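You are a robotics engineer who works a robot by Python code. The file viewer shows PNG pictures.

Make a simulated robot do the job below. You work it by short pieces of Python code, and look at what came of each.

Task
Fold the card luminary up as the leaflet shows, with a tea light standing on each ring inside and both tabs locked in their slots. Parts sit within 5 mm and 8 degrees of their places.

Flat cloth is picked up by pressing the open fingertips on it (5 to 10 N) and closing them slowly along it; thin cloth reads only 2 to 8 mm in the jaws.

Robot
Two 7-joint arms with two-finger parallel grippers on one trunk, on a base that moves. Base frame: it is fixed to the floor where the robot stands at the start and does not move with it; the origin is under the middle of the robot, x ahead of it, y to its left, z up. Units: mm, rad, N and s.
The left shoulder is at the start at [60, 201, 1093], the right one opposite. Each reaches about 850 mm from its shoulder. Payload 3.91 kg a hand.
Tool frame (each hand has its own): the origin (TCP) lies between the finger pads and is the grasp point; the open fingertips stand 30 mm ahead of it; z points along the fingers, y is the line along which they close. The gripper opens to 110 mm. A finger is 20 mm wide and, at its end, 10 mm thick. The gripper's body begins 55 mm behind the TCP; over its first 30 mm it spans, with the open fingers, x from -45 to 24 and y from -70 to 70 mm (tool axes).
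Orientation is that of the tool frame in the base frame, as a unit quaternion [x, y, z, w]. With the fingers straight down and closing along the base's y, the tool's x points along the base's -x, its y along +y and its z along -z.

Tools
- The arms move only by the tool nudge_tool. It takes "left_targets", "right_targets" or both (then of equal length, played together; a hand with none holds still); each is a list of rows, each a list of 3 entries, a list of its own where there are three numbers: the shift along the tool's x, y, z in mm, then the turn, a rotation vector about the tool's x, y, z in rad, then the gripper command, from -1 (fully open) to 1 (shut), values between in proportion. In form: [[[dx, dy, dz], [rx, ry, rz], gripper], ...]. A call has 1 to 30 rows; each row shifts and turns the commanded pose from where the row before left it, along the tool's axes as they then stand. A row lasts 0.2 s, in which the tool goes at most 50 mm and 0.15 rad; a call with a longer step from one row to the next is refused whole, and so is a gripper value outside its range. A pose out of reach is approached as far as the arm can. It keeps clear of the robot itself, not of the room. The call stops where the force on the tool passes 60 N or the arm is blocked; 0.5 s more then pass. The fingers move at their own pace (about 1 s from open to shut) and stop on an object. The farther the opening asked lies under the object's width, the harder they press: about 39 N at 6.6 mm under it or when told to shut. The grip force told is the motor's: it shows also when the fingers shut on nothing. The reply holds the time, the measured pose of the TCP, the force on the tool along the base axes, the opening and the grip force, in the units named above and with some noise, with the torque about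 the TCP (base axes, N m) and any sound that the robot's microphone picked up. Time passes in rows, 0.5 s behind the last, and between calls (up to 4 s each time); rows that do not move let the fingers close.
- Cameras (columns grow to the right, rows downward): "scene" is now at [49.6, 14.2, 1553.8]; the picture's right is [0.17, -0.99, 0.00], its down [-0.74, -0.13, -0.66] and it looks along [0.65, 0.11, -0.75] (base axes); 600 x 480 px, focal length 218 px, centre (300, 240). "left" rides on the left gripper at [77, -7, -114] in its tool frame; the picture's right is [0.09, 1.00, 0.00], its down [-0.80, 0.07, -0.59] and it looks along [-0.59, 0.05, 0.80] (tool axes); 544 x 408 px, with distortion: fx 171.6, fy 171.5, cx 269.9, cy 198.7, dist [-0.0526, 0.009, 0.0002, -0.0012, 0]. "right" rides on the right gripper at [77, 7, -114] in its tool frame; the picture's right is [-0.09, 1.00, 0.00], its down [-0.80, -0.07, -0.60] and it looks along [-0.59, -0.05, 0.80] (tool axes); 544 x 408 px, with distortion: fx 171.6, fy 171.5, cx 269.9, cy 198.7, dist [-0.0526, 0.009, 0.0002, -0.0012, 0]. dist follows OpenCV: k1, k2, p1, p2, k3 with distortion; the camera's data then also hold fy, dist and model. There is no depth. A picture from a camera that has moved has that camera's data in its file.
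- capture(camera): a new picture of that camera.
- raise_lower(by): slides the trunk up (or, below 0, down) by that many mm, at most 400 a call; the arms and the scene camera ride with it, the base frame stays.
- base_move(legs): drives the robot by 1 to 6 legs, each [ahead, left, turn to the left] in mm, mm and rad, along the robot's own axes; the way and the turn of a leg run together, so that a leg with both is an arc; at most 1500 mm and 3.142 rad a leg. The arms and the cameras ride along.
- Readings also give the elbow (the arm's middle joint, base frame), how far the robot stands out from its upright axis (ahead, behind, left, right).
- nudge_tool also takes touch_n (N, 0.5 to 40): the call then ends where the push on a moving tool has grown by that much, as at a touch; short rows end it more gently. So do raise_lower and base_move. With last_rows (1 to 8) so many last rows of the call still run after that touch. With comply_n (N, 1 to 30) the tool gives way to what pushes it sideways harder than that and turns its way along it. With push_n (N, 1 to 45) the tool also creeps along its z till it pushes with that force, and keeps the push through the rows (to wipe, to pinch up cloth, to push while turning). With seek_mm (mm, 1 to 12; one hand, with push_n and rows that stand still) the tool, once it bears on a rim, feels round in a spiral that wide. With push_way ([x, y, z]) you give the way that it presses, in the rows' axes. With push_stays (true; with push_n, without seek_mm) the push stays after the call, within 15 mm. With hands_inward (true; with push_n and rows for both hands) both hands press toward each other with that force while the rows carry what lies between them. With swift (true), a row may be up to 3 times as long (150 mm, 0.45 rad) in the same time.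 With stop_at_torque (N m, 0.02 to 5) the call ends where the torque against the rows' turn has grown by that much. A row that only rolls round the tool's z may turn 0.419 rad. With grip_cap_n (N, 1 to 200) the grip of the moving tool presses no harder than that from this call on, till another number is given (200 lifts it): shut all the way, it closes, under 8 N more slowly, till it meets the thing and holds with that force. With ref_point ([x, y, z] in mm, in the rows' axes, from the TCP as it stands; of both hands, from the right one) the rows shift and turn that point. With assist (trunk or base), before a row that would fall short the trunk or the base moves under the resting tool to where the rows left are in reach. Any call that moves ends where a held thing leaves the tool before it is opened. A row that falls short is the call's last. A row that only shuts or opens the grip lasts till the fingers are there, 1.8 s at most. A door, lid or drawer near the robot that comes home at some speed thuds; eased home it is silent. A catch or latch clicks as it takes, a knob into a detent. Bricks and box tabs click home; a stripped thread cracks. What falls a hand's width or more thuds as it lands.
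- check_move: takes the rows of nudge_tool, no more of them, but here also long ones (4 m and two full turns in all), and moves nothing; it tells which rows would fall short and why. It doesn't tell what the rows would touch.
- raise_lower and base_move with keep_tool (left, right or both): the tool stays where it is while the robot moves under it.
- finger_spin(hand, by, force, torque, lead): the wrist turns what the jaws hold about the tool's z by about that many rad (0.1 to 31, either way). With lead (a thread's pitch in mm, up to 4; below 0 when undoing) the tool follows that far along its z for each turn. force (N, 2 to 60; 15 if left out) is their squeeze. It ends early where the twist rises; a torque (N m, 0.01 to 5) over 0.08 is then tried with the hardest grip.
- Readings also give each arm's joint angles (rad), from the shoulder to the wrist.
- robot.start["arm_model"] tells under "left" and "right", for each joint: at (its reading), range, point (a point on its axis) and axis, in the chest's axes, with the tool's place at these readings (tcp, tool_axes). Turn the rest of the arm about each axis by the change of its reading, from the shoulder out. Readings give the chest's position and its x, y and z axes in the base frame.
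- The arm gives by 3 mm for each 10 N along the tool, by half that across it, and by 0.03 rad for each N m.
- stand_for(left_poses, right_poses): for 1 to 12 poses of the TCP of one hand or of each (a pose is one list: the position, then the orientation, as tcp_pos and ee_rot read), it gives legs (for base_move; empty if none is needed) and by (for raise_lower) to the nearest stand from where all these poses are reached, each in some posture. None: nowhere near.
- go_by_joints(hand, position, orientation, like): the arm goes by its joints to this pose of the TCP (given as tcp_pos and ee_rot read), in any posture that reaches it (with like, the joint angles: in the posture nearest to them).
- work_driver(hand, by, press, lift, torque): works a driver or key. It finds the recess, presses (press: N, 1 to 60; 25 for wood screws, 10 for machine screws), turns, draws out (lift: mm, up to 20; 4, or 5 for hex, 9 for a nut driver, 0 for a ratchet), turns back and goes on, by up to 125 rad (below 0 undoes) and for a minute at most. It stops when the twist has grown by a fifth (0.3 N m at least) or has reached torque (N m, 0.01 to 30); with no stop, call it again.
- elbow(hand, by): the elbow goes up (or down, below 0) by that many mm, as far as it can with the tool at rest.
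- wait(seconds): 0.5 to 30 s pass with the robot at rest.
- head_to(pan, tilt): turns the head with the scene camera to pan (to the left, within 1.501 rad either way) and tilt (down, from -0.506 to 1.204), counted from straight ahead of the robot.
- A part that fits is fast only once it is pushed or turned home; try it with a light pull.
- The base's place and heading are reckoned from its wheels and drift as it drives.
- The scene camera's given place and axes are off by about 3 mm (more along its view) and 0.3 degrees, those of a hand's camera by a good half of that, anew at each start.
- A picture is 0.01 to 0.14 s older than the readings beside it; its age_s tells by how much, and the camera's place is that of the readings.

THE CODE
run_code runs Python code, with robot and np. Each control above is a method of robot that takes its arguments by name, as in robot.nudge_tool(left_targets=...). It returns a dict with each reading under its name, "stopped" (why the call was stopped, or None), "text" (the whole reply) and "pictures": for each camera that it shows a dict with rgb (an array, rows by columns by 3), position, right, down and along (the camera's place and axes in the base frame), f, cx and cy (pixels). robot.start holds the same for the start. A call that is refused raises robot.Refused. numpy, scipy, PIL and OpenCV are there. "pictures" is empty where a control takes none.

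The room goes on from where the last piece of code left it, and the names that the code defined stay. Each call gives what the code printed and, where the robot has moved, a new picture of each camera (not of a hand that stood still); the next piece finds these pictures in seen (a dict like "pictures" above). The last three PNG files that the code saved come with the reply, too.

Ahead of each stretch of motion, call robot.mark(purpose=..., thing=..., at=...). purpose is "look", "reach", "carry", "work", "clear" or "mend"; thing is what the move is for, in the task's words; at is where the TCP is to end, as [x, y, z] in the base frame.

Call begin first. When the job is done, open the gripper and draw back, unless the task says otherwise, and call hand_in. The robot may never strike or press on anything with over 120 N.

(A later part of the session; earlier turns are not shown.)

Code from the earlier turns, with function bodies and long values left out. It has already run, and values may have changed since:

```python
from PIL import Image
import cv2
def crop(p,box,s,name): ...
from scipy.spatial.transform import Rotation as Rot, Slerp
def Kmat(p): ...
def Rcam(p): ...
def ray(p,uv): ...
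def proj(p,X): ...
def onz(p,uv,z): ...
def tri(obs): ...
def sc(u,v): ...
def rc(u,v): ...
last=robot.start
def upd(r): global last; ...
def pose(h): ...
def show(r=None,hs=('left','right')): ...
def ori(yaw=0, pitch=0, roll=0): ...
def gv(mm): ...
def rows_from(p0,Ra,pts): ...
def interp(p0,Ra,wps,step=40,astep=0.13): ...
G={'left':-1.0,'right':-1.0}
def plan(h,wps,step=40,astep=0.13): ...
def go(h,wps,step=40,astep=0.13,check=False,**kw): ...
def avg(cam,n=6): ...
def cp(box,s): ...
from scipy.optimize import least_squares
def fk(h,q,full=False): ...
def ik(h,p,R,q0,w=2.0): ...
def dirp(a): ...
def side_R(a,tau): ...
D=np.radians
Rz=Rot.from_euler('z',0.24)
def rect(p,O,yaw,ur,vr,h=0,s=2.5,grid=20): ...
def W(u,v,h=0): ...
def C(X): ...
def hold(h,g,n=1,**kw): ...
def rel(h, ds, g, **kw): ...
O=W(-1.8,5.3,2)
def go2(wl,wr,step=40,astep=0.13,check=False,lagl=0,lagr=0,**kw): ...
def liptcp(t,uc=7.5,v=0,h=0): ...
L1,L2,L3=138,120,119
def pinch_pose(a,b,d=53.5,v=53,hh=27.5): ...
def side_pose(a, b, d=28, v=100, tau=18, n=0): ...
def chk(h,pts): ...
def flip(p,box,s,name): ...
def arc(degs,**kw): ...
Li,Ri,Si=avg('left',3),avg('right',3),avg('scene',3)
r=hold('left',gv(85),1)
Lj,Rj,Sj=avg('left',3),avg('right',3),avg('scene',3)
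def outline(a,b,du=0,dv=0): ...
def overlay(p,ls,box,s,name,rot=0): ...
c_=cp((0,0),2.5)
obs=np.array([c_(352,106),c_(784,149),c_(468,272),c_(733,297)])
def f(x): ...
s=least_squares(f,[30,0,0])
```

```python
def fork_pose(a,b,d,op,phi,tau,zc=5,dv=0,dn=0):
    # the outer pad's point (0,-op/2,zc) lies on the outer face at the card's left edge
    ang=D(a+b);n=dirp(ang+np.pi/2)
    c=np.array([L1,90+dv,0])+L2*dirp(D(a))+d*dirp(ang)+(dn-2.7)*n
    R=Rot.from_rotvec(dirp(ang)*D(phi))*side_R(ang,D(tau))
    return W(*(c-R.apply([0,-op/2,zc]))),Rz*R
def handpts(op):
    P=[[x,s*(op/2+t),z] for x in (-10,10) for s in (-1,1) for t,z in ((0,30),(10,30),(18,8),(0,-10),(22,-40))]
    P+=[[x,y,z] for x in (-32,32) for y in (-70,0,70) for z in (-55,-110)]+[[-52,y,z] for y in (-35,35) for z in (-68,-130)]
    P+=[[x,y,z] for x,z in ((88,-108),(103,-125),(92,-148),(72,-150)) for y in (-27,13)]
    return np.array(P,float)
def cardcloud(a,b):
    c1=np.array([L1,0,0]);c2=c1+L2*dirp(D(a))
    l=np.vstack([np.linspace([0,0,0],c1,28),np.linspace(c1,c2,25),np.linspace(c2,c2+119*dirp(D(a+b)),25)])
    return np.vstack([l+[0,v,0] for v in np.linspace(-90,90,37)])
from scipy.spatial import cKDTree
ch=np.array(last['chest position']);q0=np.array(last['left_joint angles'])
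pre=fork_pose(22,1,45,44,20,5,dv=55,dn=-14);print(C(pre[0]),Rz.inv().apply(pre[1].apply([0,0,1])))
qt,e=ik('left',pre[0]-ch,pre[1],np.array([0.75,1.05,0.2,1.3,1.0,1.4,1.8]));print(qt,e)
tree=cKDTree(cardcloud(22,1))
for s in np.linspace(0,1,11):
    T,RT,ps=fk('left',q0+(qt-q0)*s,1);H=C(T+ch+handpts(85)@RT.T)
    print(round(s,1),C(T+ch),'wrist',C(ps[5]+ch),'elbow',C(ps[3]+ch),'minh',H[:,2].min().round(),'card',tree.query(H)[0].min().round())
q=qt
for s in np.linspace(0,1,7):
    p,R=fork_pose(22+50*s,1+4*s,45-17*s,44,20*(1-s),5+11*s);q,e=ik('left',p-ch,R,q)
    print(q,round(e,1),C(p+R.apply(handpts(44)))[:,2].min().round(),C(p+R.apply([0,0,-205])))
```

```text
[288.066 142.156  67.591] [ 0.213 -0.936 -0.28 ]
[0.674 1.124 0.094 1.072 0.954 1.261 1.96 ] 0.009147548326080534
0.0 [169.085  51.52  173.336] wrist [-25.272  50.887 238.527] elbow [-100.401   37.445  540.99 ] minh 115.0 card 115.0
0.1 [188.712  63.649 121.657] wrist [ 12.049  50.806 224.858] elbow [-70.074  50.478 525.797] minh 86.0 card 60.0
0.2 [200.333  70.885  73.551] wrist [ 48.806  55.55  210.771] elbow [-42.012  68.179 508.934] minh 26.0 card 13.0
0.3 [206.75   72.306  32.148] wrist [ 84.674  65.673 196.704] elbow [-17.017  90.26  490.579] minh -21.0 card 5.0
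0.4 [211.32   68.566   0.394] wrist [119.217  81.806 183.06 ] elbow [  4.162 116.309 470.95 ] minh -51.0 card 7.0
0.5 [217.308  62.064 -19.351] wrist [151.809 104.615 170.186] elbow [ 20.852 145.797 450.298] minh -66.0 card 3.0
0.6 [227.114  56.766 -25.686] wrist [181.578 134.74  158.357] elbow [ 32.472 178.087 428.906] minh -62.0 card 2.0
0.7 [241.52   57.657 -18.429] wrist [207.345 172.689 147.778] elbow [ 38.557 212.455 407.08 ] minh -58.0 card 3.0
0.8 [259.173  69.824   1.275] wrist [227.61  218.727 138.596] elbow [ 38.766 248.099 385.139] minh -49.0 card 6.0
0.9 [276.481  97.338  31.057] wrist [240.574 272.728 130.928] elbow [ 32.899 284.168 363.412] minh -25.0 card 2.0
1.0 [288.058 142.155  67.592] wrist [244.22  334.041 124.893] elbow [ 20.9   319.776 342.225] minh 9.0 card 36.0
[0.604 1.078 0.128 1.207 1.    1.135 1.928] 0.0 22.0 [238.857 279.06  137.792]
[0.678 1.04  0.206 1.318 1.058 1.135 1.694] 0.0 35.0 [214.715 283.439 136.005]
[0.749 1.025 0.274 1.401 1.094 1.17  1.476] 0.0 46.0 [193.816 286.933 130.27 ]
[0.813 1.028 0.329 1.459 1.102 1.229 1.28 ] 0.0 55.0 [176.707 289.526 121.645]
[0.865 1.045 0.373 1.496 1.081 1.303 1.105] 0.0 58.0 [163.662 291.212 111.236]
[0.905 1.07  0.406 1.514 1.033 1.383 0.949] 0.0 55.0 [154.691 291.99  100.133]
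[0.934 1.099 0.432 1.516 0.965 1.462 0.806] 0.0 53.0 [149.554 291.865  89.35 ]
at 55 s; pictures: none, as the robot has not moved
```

```python
pc,Rc=fork_pose(22,1,45,44,20,5,dn=-8);ppre=pc-Rc.apply([0,0,48])
qt,e=ik('left',ppre-ch,Rc,qt);p0,Ra=pose('left');print(C(pc),C(ppre),qt)
def bez(P,s):
    P=[np.array(x,float) for x in P]
    while len(P)>1:P=[a*(1-s)+b*s for a,b in zip(P[:-1],P[1:])]
    return P[0]
ss=np.linspace(0,1,201)
Rs=[Rot.from_matrix(fk('left',q0+(qt-q0)*s)[1]) for s in ss]
dR0=(Rs[0].inv()*Ra).as_rotvec();Rs=[R*Rot.from_rotvec(dR0*(1-s)) for R,s in zip(Rs,ss)]
cum=np.r_[0,np.cumsum([(a.inv()*b).magnitude() for a,b in zip(Rs[:-1],Rs[1:])])];print(cum[-1])
N=int(np.ceil(cum[-1]/0.135));sl=Slerp(ss,Rot.concatenate(Rs));pts=[];q=q0
for i in range(1,N+1):
    s=min(1,np.interp(cum[-1]*i/N,cum,ss));p=bez([p0,W(225,85,165),W(285,140,140),ppre],i/N);R=sl(s);pts.append((p,R,gv(44)))
    q,e=ik('left',p-ch,R,q);H=C(p+R.apply(handpts(60)));print(i,C(p).round(),q,round(e,1),H[:,2].min().round(),tree.query(H)[0].min().round())
chk('left',pts)
later=[(pc,Rc,0)]+[fork_pose(a,b,28,3,0,16)+(0,) for a,b in ((72,5),(120,0),(105,60),(100,120),(120,120))]
chk('left',pts[:-1][:24]+later)
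```

```text
[285.721  87.156  73.114] [275.48  132.09   86.534] [0.666 1.049 0.104 1.184 0.968 1.224 1.938]
3.6846970318531858
1 [175.  55. 171.] [-0.7    0.776 -0.672  2.277  0.471 -0.878  0.067] 0.0 124.0 114.0
2 [181.  59. 170.] [-0.689  0.731 -0.667  2.238  0.528 -0.754  0.078] 0.0 135.0 108.0
3 [187.  63. 169.] [-0.679  0.696 -0.67   2.196  0.597 -0.632  0.084] 0.0 135.0 103.0
4 [193.  67. 167.] [-0.672  0.672 -0.683  2.15   0.679 -0.513  0.086] 0.0 130.0 98.0
5 [199.  71. 166.] [-0.674  0.663 -0.713  2.101  0.775 -0.39   0.082] 0.0 126.0 93.0
6 [205.  75. 165.] [-0.691  0.672 -0.774  2.05   0.884 -0.258  0.078] 0.0 121.0 89.0
7 [211.  79. 163.] [-0.735  0.714 -0.883  1.998  0.984 -0.098  0.106] 0.0 118.0 86.0
8 [216.  84. 161.] [-0.774  0.779 -1.005  1.945  1.023  0.079  0.206] 0.0 115.0 82.0
9 [222.  88. 159.] [-0.776  0.83  -1.085  1.891  1.026  0.234  0.328] 0.0 112.0 79.0
10 [227.  92. 157.] [-0.753  0.864 -1.131  1.836  1.021  0.367  0.446] 0.0 110.0 76.0
11 [232.  96. 155.] [-0.714  0.886 -1.155  1.782  1.019  0.484  0.555] 0.0 109.0 74.0
12 [237. 100. 152.] [-0.667  0.901 -1.164  1.728  1.021  0.59   0.656] 0.0 108.0 72.0
13 [242. 104. 149.] [-0.614  0.913 -1.164  1.675  1.027  0.687  0.752] 0.0 106.0 70.0
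14 [247. 107. 147.] [-0.557  0.922 -1.156  1.623  1.039  0.778  0.843] 0.0 104.0 65.0
15 [251. 111. 144.] [-0.497  0.93  -1.142  1.573  1.055  0.864  0.93 ] 0.0 102.0 59.0
16 [255. 114. 140.] [-0.435  0.938 -1.123  1.525  1.076  0.944  1.015] 0.0 101.0 54.0
17 [259. 117. 137.] [-0.372  0.947 -1.101  1.48   1.101  1.019  1.097] 0.0 101.0 50.0
18 [262. 120. 133.] [-0.309  0.957 -1.075  1.437  1.131  1.09   1.176] 0.0 101.0 46.0
19 [266. 123. 130.] [-0.246  0.968 -1.046  1.397  1.164  1.156  1.253] 0.0 97.0 44.0
20 [268. 125. 126.] [-0.183  0.981 -1.015  1.36   1.2    1.218  1.329] 0.0 89.0 41.0
21 [271. 128. 121.] [-0.122  0.994 -0.981  1.327  1.239  1.276  1.401] 0.0 82.0 39.0
22 [273. 129. 117.] [-0.062  1.01  -0.944  1.298  1.281  1.33   1.471] 0.0 75.0 37.0
23 [274. 131. 113.] [-0.003  1.028 -0.906  1.273  1.326  1.381  1.538] 0.0 68.0 35.0
24 [276. 132. 108.] [ 0.055  1.047 -0.865  1.251  1.372  1.428  1.601] 0.0 62.0 34.0
25 [276. 133. 103.] [ 0.11   1.069 -0.821  1.232  1.42   1.474  1.661] 0.0 56.0 32.0
26 [276. 133.  98.] [ 0.165  1.094 -0.775  1.215  1.468  1.518  1.717] 0.0 50.0 30.0
27 [276. 133.  92.] [ 0.217  1.122 -0.727  1.2    1.517  1.562  1.769] 0.0 42.0 29.0
28 [275. 132.  87.] [ 0.269  1.155 -0.676  1.184  1.565  1.607  1.818] 0.0 28.0 26.0
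28 every row is in reach
30 left hand would fall short: row 29, 30 (row 29: joint 2, 7 at its end (1 is at the shoulder); short by 14.0 mm and 0.471 rad; another posture of the arm reaches the last pose; with assist the robot looks for a place from which the rows are in reach)
at 55 s; pictures: scene
```

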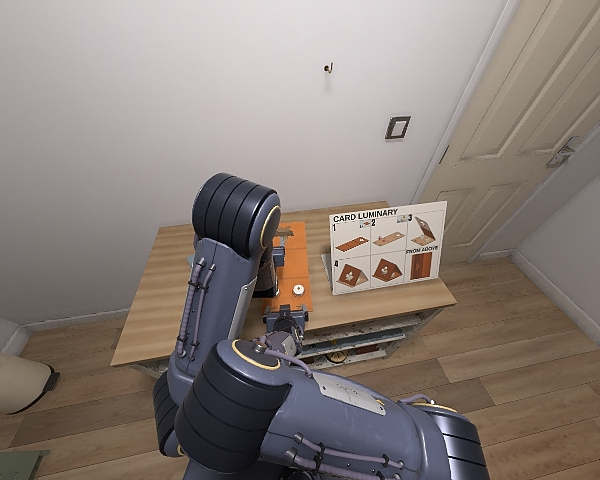

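```python
pm,Rm,_=pts[14];pm=pm+[0,0,8]
qm,e=ik('left',pm-ch,Rm,q0+(qt-q0)*0.56);print(qm,e,C(pm))
qr=np.array(last['right_joint angles']);psr=fk('right',qr,1)[2];rl=np.vstack([np.linspace(psr[1],psr[3],20),np.linspace(psr[3],psr[5],20),np.linspace(psr[5],fk('right',qr)[0],20)]);tr=cKDTree(rl)
for s in np.linspace(0,1,11):
    T,RT,ps=fk('left',q0+(qm-q0)*s,1);H=C(T+ch+handpts(85)@RT.T)
    ll=np.vstack([np.linspace(ps[1],ps[3],20)[6:],np.linspace(ps[3],ps[5],20),np.linspace(ps[5],T,20)])
    print(round(s,1),C(T+ch).round(),'wrist',C(ps[5]+ch).round(),'elbow',C(ps[3]+ch).round(),'minh',H[:,2].min().round(),'card',tree.query(H)[0].min().round(),'arm',tr.query(ll)[0].min().round())
```

```text
[-0.21   0.666 -0.58   1.568  0.418  0.636  1.334] 0.021637264856597747 [251.181 110.871 151.573]
0.0 [169.  52. 173.] wrist [-25.  51. 239.] elbow [-100.   37.  541.] minh 115.0 card 115.0 arm 94.0
0.1 [185.  56. 157.] wrist [ -1.  52. 243.] elbow [-93.  48. 541.] minh 115.0 card 95.0 arm 99.0
0.2 [200.  61. 143.] wrist [ 24.  55. 248.] elbow [-85.  60. 540.] minh 104.0 card 71.0 arm 104.0
0.3 [212.  65. 132.] wrist [ 48.  60. 255.] elbow [-79.  71. 540.] minh 86.0 card 53.0 arm 108.0
0.4 [223.  69. 125.] wrist [ 72.  68. 263.] elbow [-73.  83. 539.] minh 73.0 card 40.0 arm 112.0
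0.5 [232.  74. 120.] wrist [ 95.  77. 273.] elbow [-68.  95. 538.] minh 66.0 card 33.0 arm 116.0
0.6 [239.  79. 120.] wrist [117.  89. 284.] elbow [-64. 107. 538.] minh 65.0 card 31.0 arm 120.0
0.7 [245.  85. 123.] wrist [138. 104. 297.] elbow [-61. 119. 537.] minh 69.0 card 35.0 arm 124.0
0.8 [249.  92. 129.] wrist [157. 120. 310.] elbow [-58. 131. 536.] minh 78.0 card 44.0 arm 128.0
0.9 [251. 101. 139.] wrist [175. 138. 325.] elbow [-56. 143. 535.] minh 90.0 card 56.0 arm 132.0
1.0 [251. 111. 152.] wrist [190. 158. 341.] elbow [-55. 154. 535.] minh 107.0 card 65.0 arm 135.0
at 55 s; pictures: none, as the robot has not moved
```

```python
pm=pm+Rz.apply([0,5,10]);qm,e=ik('left',pm-ch,Rm,qm+np.array([0.1,0,0.1,0,0,0,0]))
robot.mark(purpose='reach',thing='left edge of the window panel',at=list(pc))
r=upd(robot.go_by_joints(hand='left',position=[float(x) for x in pm],orientation=[float(x) for x in Rm.as_quat()],like=[float(x) for x in qm]));show(r)
p0,Ra=pose('left');ch=np.array(last['chest position']);q=np.array(last['left_joint angles'])
rv=(Ra.inv()*Rc).as_rotvec();N=int(np.ceil(np.linalg.norm(rv)/0.135));pts=[]
for i in range(1,N+1):
    p=bez([p0,W(272,136,135),ppre],i/N);R=Ra*Rot.from_rotvec(rv*i/N);pts.append((p,R,gv(44)))
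    q,e=ik('left',p-ch,R,q);H=C(p+R.apply(handpts(60)));print(i,C(p).round(),q,round(e,1),H[:,2].min().round(),tree.query(H)[0].min().round())
chk('left',pts+later)
```

```text
t 57.2 stopped None
left [825.1, 126.0, 986.3] [0.795, -0.576, 0.187, -0.04] F [-0.1, -0.6, -0.3] T [0.0, 0.01, 0.02] open 85.5 0.1 q [-0.197, 0.628, -0.55, 1.566, 0.347, 0.654, 1.386]
right [605.0, -45.7, 851.2] [-0.11, 0.914, 0.047, 0.388] F [-0.7, -0.6, 18.9] T [0.05, -0.25, 0.0] open 110.1 0.1 q [-1.55, 1.358, -0.539, 2.077, 0.747, -0.38, 0.339]
1 [254. 119. 158.] [-0.113  0.658 -0.508  1.502  0.426  0.742  1.393] 0.0 119.0 71.0
2 [257. 122. 153.] [-0.043  0.683 -0.476  1.451  0.498  0.825  1.412] 0.0 118.0 65.0
3 [260. 124. 149.] [ 0.023  0.711 -0.447  1.402  0.567  0.903  1.439] 0.0 117.0 60.0
4 [262. 126. 143.] [ 0.085  0.742 -0.42   1.357  0.633  0.977  1.472] 0.0 110.0 55.0
5 [265. 128. 138.] [ 0.145  0.775 -0.394  1.316  0.697  1.045  1.51 ] 0.0 101.0 50.0
6 [267. 129. 133.] [ 0.201  0.81  -0.368  1.28   0.76   1.106  1.552] 0.0 93.0 45.0
7 [269. 131. 127.] [ 0.255  0.845 -0.343  1.249  0.821  1.161  1.596] 0.0 85.0 41.0
8 [270. 132. 121.] [ 0.305  0.881 -0.316  1.223  0.883  1.209  1.643] 0.0 77.0 38.0
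9 [272. 132. 114.] [ 0.352  0.916 -0.29   1.202  0.944  1.25   1.69 ] 0.0 69.0 34.0
10 [273. 133. 108.] [ 0.397  0.952 -0.263  1.188  1.004  1.284  1.738] 0.0 61.0 31.0
11 [274. 133. 101.] [ 0.439  0.987 -0.235  1.179  1.065  1.311  1.784] 0.0 54.0 28.0
12 [275. 133.  94.] [ 0.478  1.022 -0.206  1.177  1.126  1.333  1.829] 0.0 42.0 27.0
13 [275. 132.  87.] [ 0.514  1.056 -0.177  1.179  1.188  1.348  1.872] 0.0 28.0 26.0
19 every row is in reach
at 57 s; pictures: scene, left
```

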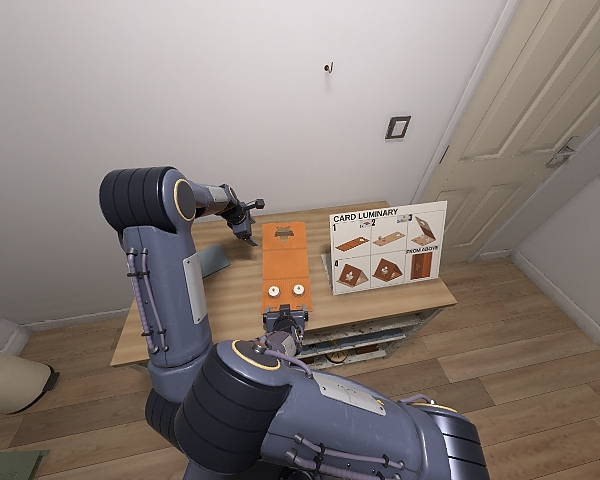

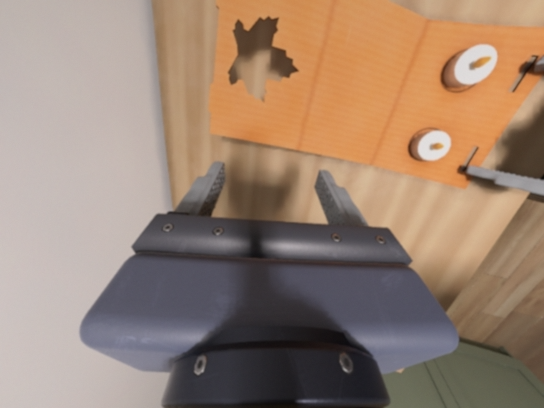

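```python
Lk=avg('left',3);overlay(Lk,outline(21.6,1.4),(180,0,544,220),4,'a.png')
def run(h,pts,**kw):
    p0,Ra=pose(h);rows=rows_from(p0,Ra,pts)
    r=upd(robot.nudge_tool(**{h+'_targets':rows},**kw));G[h]=rows[-1][2];show(r)
    p,R=pose(h);print('card',C(p),'err',Rz.inv().apply(p-pts[-1][0]),np.degrees(Rz.inv().apply((R*pts[-1][1].inv()).as_rotvec())));return r
r=run('left',pts)
Ll=avg('left',3);overlay(Ll,outline(21.6,1.4),(120,0,440,240),4,'b.png')
```

```text
t 60.2 stopped None
left [846.3, 147.2, 910.6] [0.799, 0.007, 0.263, 0.541] F [1.0, -0.2, 0.6] T [0.01, -0.01, -0.02] open 43.3 0.0 q [0.513, 1.047, -0.173, 1.192, 1.187, 1.347, 1.869]
right [604.9, -45.7, 849.8] [-0.11, 0.914, 0.047, 0.387] F [0.3, 0.0, 16.1] T [0.06, -0.25, 0.0] open 110.1 0.1 q [-1.55, 1.356, -0.538, 2.079, 0.745, -0.38, 0.339]
  > left joints allow a turn about the tool's z of: [5.934, -1.047]
card [276.497 131.525  86.6  ] err [ 1.017 -0.564  0.066] [-0.241  0.238 -0.08 ]
at 60 s; pictures: scene, left, a.png, b.png
```

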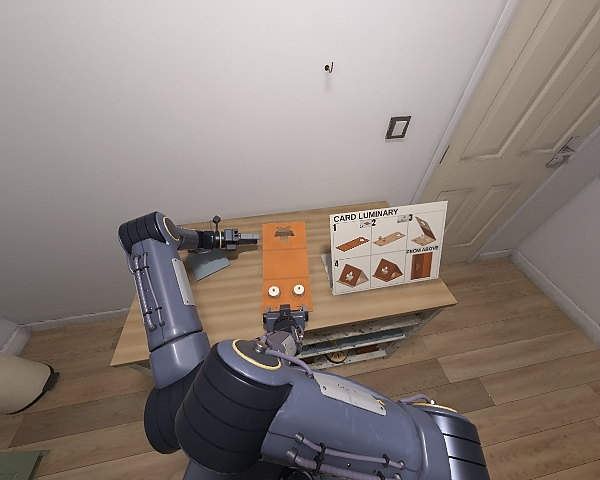

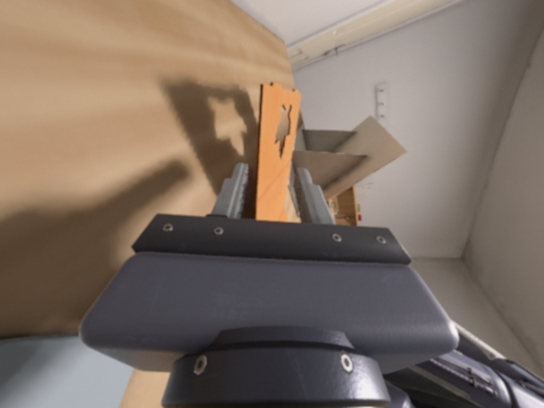

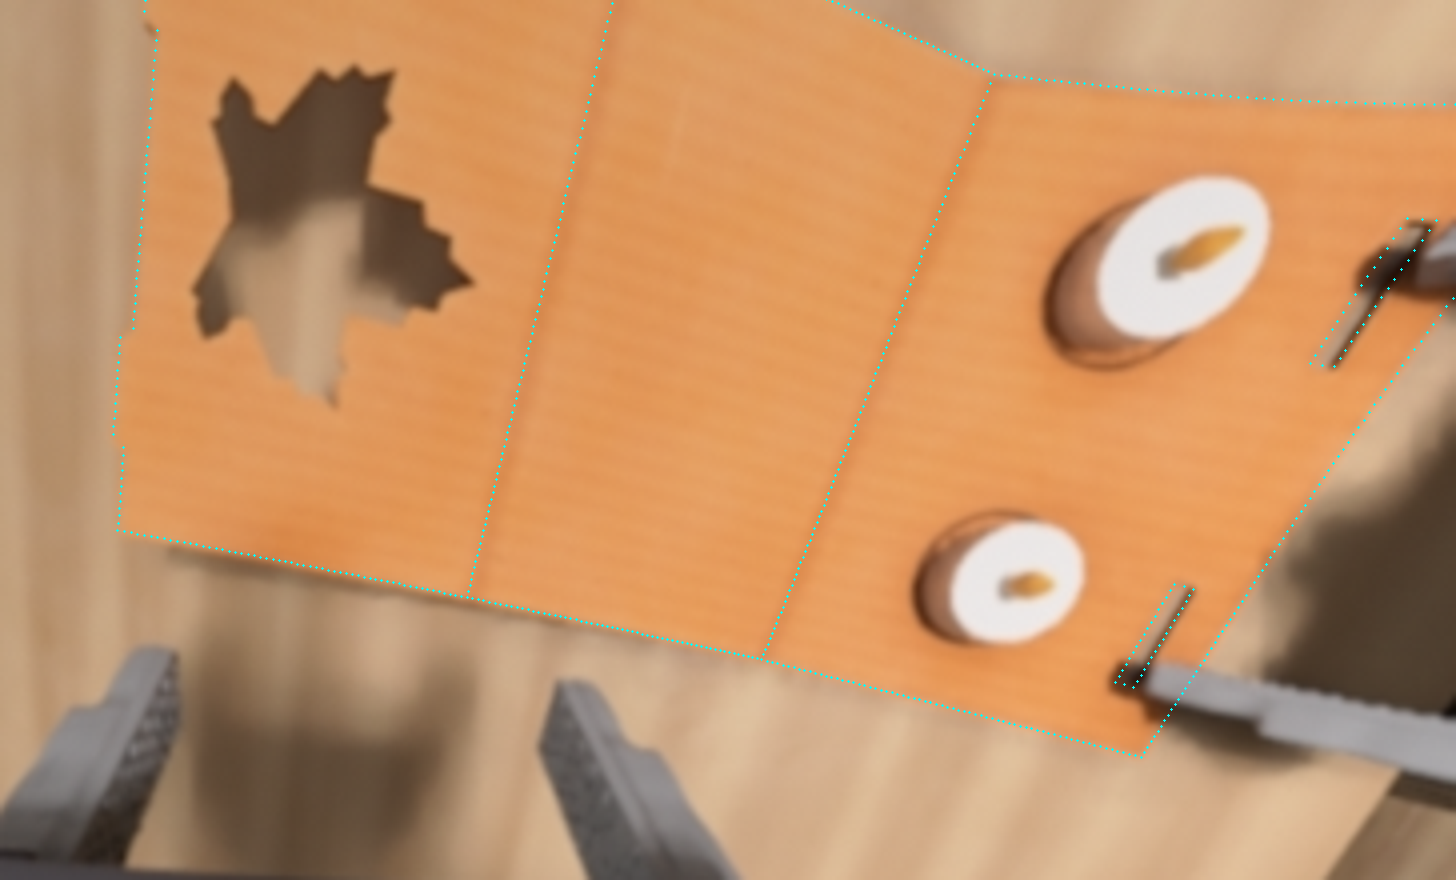

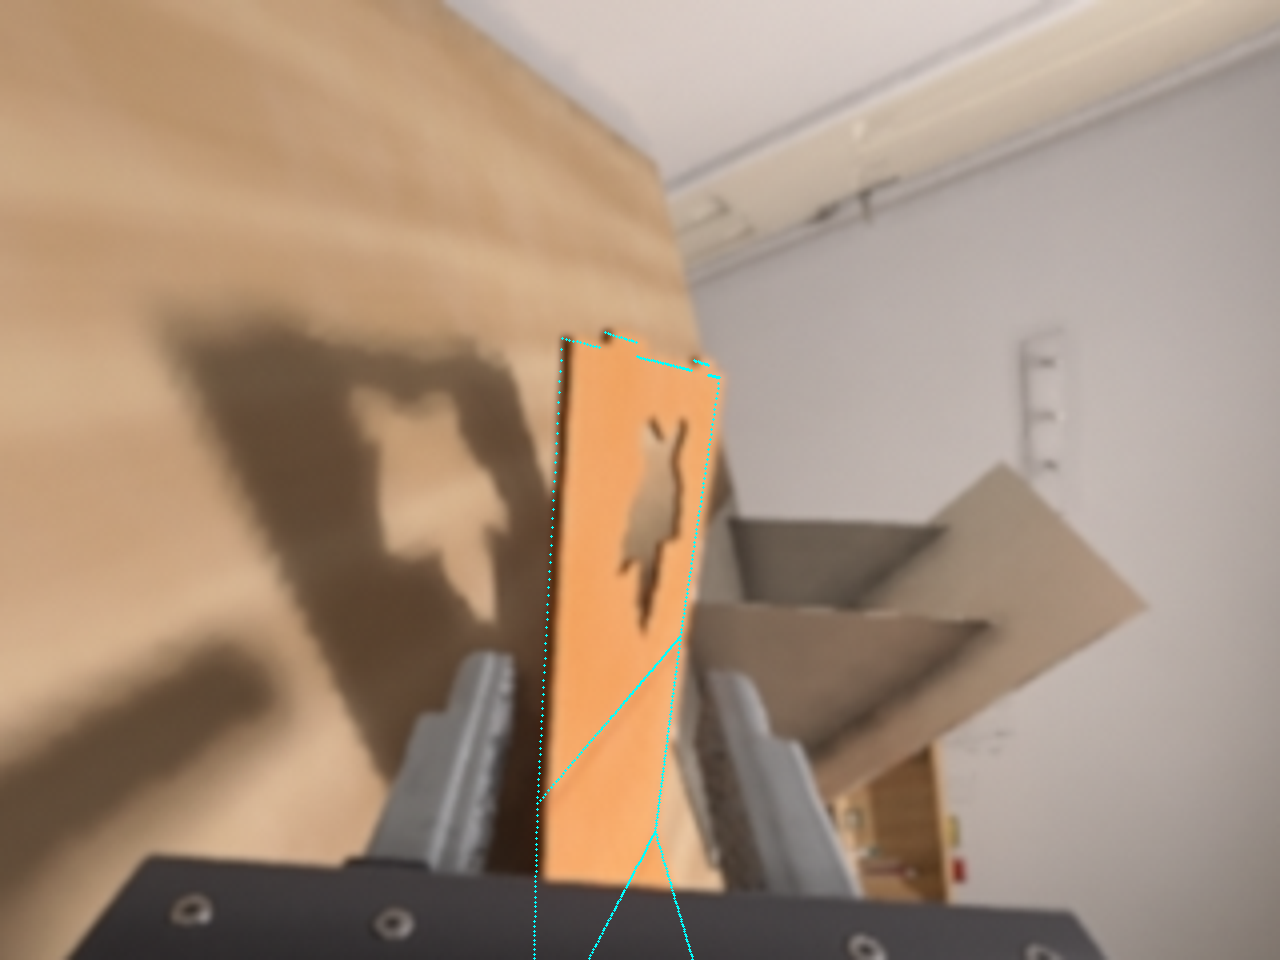

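```python
def fk_path(s): return fork_pose(22+50*s,1+4*s,45-17*s,44,20*(1-s),5+11*s)
pts=[(ppre+(pc-ppre)*k,Rc,gv(44)) for k in (0.3,0.65,0.9,1)]
r=run('left',pts)
robot.mark(purpose='work',thing='card luminary: fold the back wall up about the first crease',at=list(fork_pose(120,2,28,2.7,0,16)[0]))
pts=[fork_pose(22,1,45,44,20,5,dn=-3)+(gv(44),)]+[fk_path(s)+(gv(44),) for s in np.linspace(0.02,0.56,10)]
r=run('left',pts)
Ll,Rl=avg('left',3),avg('right',3);overlay(Ll,outline(50,3),(120,0,440,240),4,'a.png');flip(Rl,(150,135,390,235),6,'b.png')
```

```text
t 61.3 stopped None
left [864.8, 106.0, 895.5] [0.799, 0.004, 0.266, 0.539] F [0.4, 0.1, -0.2] T [-0.02, 0.03, 0.03] open 43.3 0.0 q [0.459, 1.096, -0.141, 1.194, 1.218, 1.262, 1.848]
right [605.0, -45.6, 849.7] [-0.11, 0.914, 0.047, 0.388] F [-0.7, -0.9, 19.3] T [0.05, -0.27, 0.04] open 110.1 0.1 q [-1.552, 1.358, -0.539, 2.079, 0.747, -0.382, 0.339]
  > left joints allow a turn about the tool's z of: [5.934, -1.047]
card [284.674  87.109  71.5  ] err [-1.048 -0.047 -1.614] [-0.082 -0.273 -0.109]
t 64.1 stopped None
left [801.9, 95.8, 957.3] [0.666, -0.154, 0.475, 0.554] F [1.6, -0.6, -0.3] T [0.02, -0.02, -0.01] open 43.5 0.2 q [0.616, 0.988, 0.014, 1.487, 1.325, 1.436, 1.14]
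right [605.1, -45.5, 849.7] [-0.11, 0.914, 0.047, 0.388] F [0.1, -0.4, 19.0] T [0.07, -0.25, 0.02] open 110.1 0.1 q [-1.55, 1.36, -0.538, 2.079, 0.747, -0.384, 0.339]
  > left joints allow a turn about the tool's z of: [5.411, -1.745]
card [221.152  92.153 133.3  ] err [1.219 0.671 1.881] [-0.008  0.022  0.153]
at 64 s; pictures: scene, left, a.png, b.png
```

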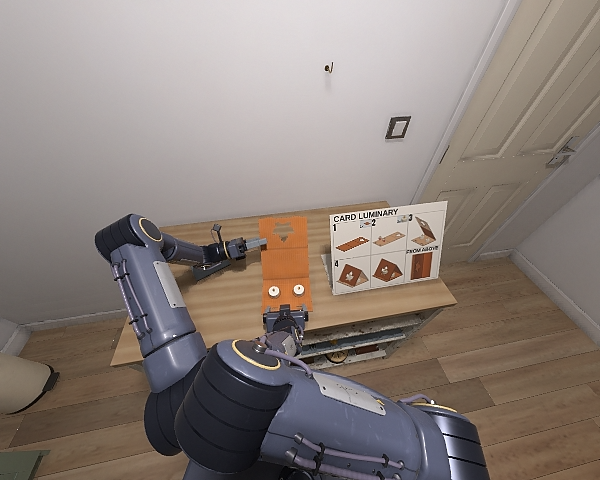

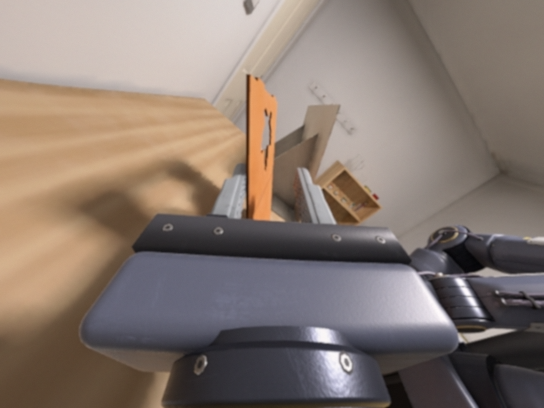

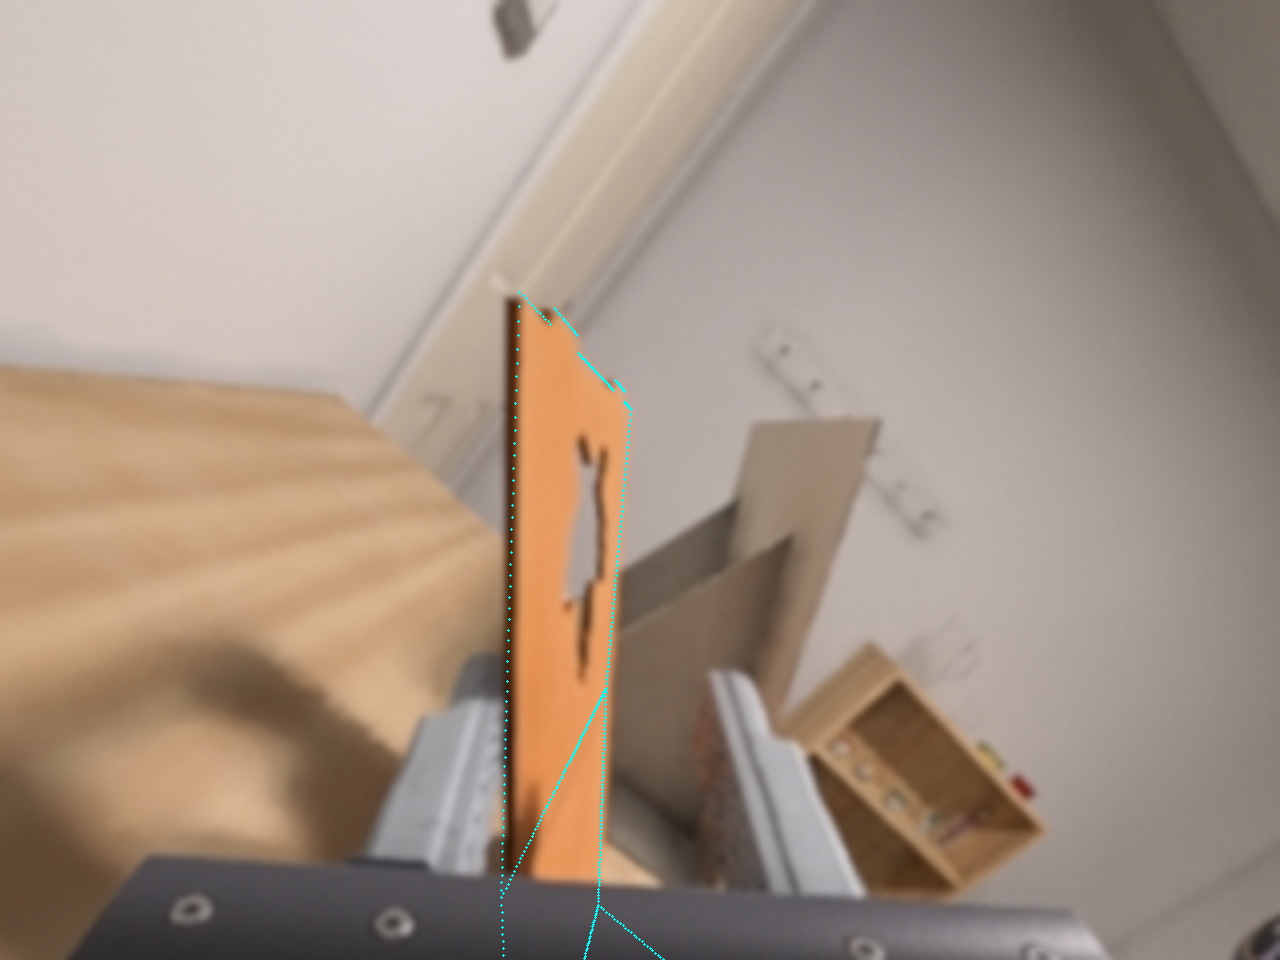

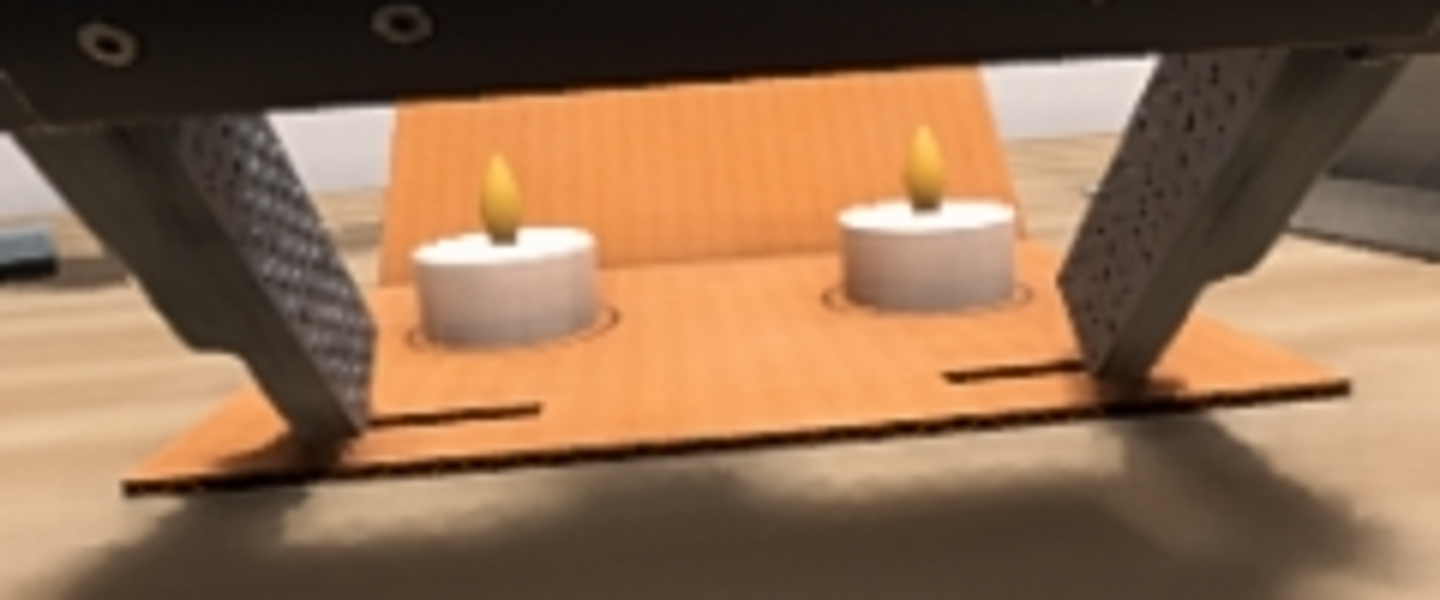

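```python
pts=[]
for k in np.linspace(0,1,11)[1:]:
    s=0.56+0.44*min(1,k*1.15);op=44-30*k
    pts.append(fork_pose(50+27.5*k,3,45-17*s,op,20*(1-s),5+11*s)+(gv(max(14,op-3)),))
pts.append(fork_pose(80,2,28,2.7,0,16)+(gv(14),))
r=run('left',pts)
r=hold('left',1,1,grip_cap_n=30);show(r);print(C(r['left_tcp_pos']),C(pts[-1][0]))
Ll,Rl=avg('left',3),avg('right',3);overlay(Ll,outline(80,2),(120,0,440,240),4,'a.png');flip(Rl,(150,135,390,235),6,'b.png')
```

```text
t 66.8 stopped None
left [746.6, 83.2, 967.5] [0.508, -0.328, 0.6, 0.524] F [1.3, 0.9, -0.4] T [0.01, 0.01, -0.01] open 14.2 0.7 q [0.705, 1.051, 0.099, 1.499, 1.164, 1.662, 0.628]
right [605.0, -45.5, 849.7] [-0.11, 0.914, 0.047, 0.388] F [-2.6, -1.3, 19.9] T [0.04, -0.23, 0.03] open 110.1 0.0 q [-1.548, 1.358, -0.538, 2.079, 0.745, -0.384, 0.339]
  > left joints allow a turn about the tool's z of: [4.887, -2.443]
card [164.442  93.059 143.5  ] err [ 0.562 -1.748 -0.852] [ 0.244 -0.024 -0.008]
t 67.5 stopped None
left [746.9, 83.1, 967.8] [0.508, -0.327, 0.6, 0.525] F [0.2, 1.6, -0.3] T [0.04, 0.03, 0.05] open 2.5 22.9 q [0.705, 1.049, 0.099, 1.501, 1.166, 1.662, 0.63]
  > left joints allow a turn about the tool's z of: [4.887, -2.443]
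t 67.5 stopped None
left [746.9, 83.1, 967.8] [0.508, -0.327, 0.6, 0.525] F [0.2, 1.6, -0.3] T [0.04, 0.03, 0.05] open 2.5 22.9 q [0.705, 1.049, 0.099, 1.501, 1.166, 1.662, 0.63]
right [605.0, -45.5, 849.7] [-0.109, 0.914, 0.046, 0.388] F [-0.2, 0.1, 18.4] T [0.07, -0.27, -0.01] open 110.1 0.0 q [-1.548, 1.358, -0.538, 2.079, 0.745, -0.384, 0.339]
  > left joints allow a turn about the tool's z of: [4.887, -2.443]
[164.709  92.89  143.8  ] [163.88   94.806 144.352]
at 68 s; pictures: scene, left, a.png, b.png
```

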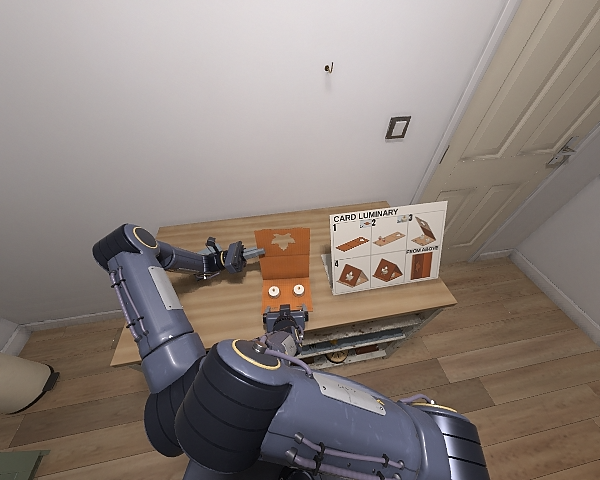

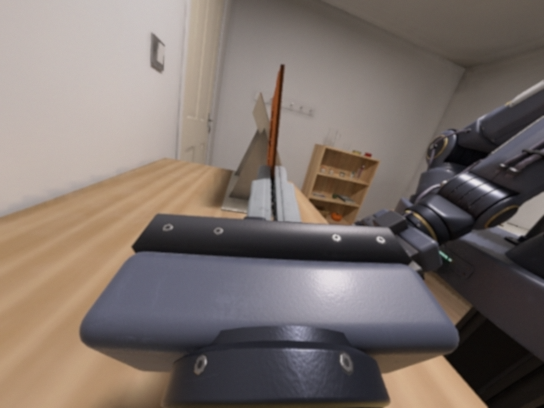

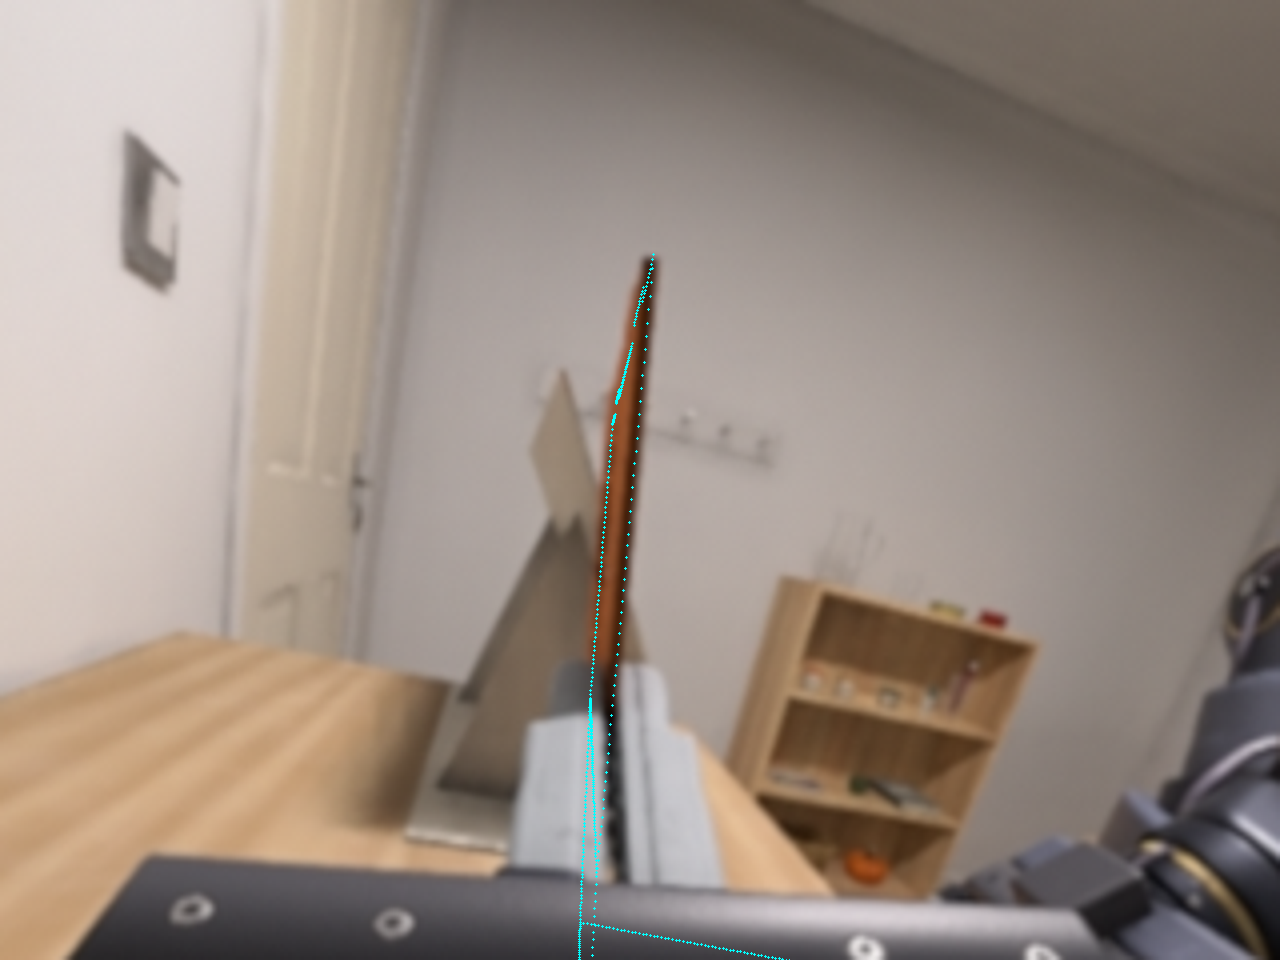

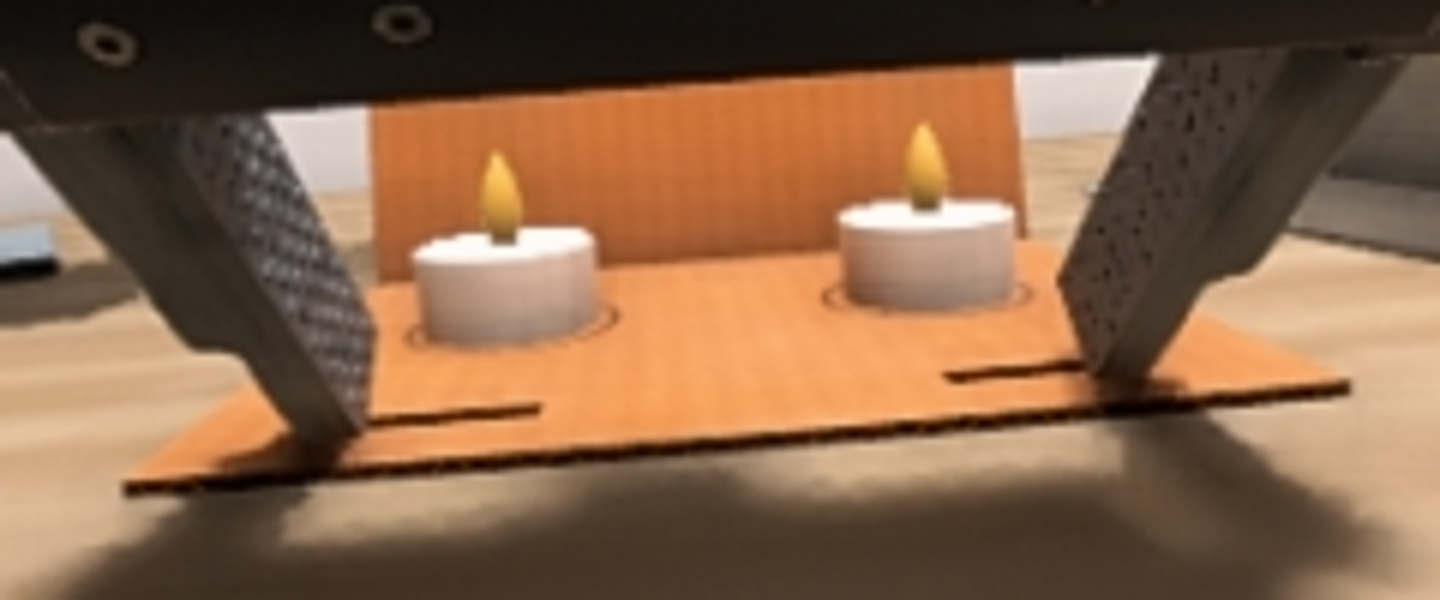

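```python
c_=cp((180,0),4)
for h in (11,14): print(h,C(onz(Lk,c_(1147,680),O[2]+h)),C(onz(Lk,c_(1420,268),O[2]+h)))
L1=137.6;HO=-0.7
def T3(a,b,lift=0):
    c2=np.array([L1,0,HO])+(L2+lift)*dirp(D(a));return W(*c2),Rz*Rot.from_euler('y',-D(a+b))
p,R=pose('left');o3,R3=T3(80,2);offp=R3.inv().apply(p-o3);offR=R3.inv()*R;print(offp)
def tool3(a,b,lift=0):
    o,R=T3(a,b,lift);return o+R.apply(offp),R*offR
cmd=tool3(80,2)
def runc(ps,g=1,check=False,**kw):
    global cmd
    rows=rows_from(cmd[0],cmd[1],[(p,R,g) for p,R in ps])
    if check: print(robot.check_move(left_targets=rows)['text']);return
    r=upd(robot.nudge_tool(left_targets=rows,**kw));cmd=ps[-1];show(r)
    p,R=pose('left');print('card',C(p),'err',Rz.inv().apply(p-cmd[0]),np.degrees(Rz.inv().apply((R*cmd[1].inv()).as_rotvec())),'F',Rz.inv().apply(r['left_force']),'T',Rz.inv().apply(r['left_ft_torque']));return r
ps=[tool3(a,2,min(0.8,(a-80)/10)) for a in (82,86,90,94,98,102,106,110,114,117,119)]
r=runc(ps,grip_cap_n=36)
Ll,Rl=avg('left',3),avg('right',3);overlay(Ll,outline(119,2),(120,0,440,240),4,'a.png');flip(Rl,(150,135,390,235),6,'b.png')
```

```text
11 [20.752 64.395 11.   ] [ 19.678 -52.589  11.   ]
14 [22.958 64.45  14.   ] [ 21.895 -51.277  14.   ]
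[26.94  92.89  -2.547]
t 70.0 stopped None
left [651.3, 60.7, 952.0] [0.327, -0.525, 0.706, 0.346] F [1.4, 0.0, -0.2] T [0.11, 0.06, 0.01] open 2.3 38.9 q [0.81, 1.007, 0.143, 1.714, 0.895, 1.625, -0.183]
right [604.7, -45.4, 849.7] [-0.111, 0.914, 0.046, 0.388] F [0.2, 0.2, 19.2] T [0.1, -0.24, 0.07] open 110.1 0.1 q [-1.548, 1.358, -0.536, 2.079, 0.744, -0.386, 0.339]
  > left joints allow a turn about the tool's z of: [4.189, -3.316]
card [ 66.525  93.857 128.   ] err [-0.818  0.966 -1.358] [-0.07  -0.075  0.374] F [ 1.36  -0.333 -0.2  ] T [0.121 0.032 0.01 ]
at 70 s; pictures: scene, left, a.png, b.png
```

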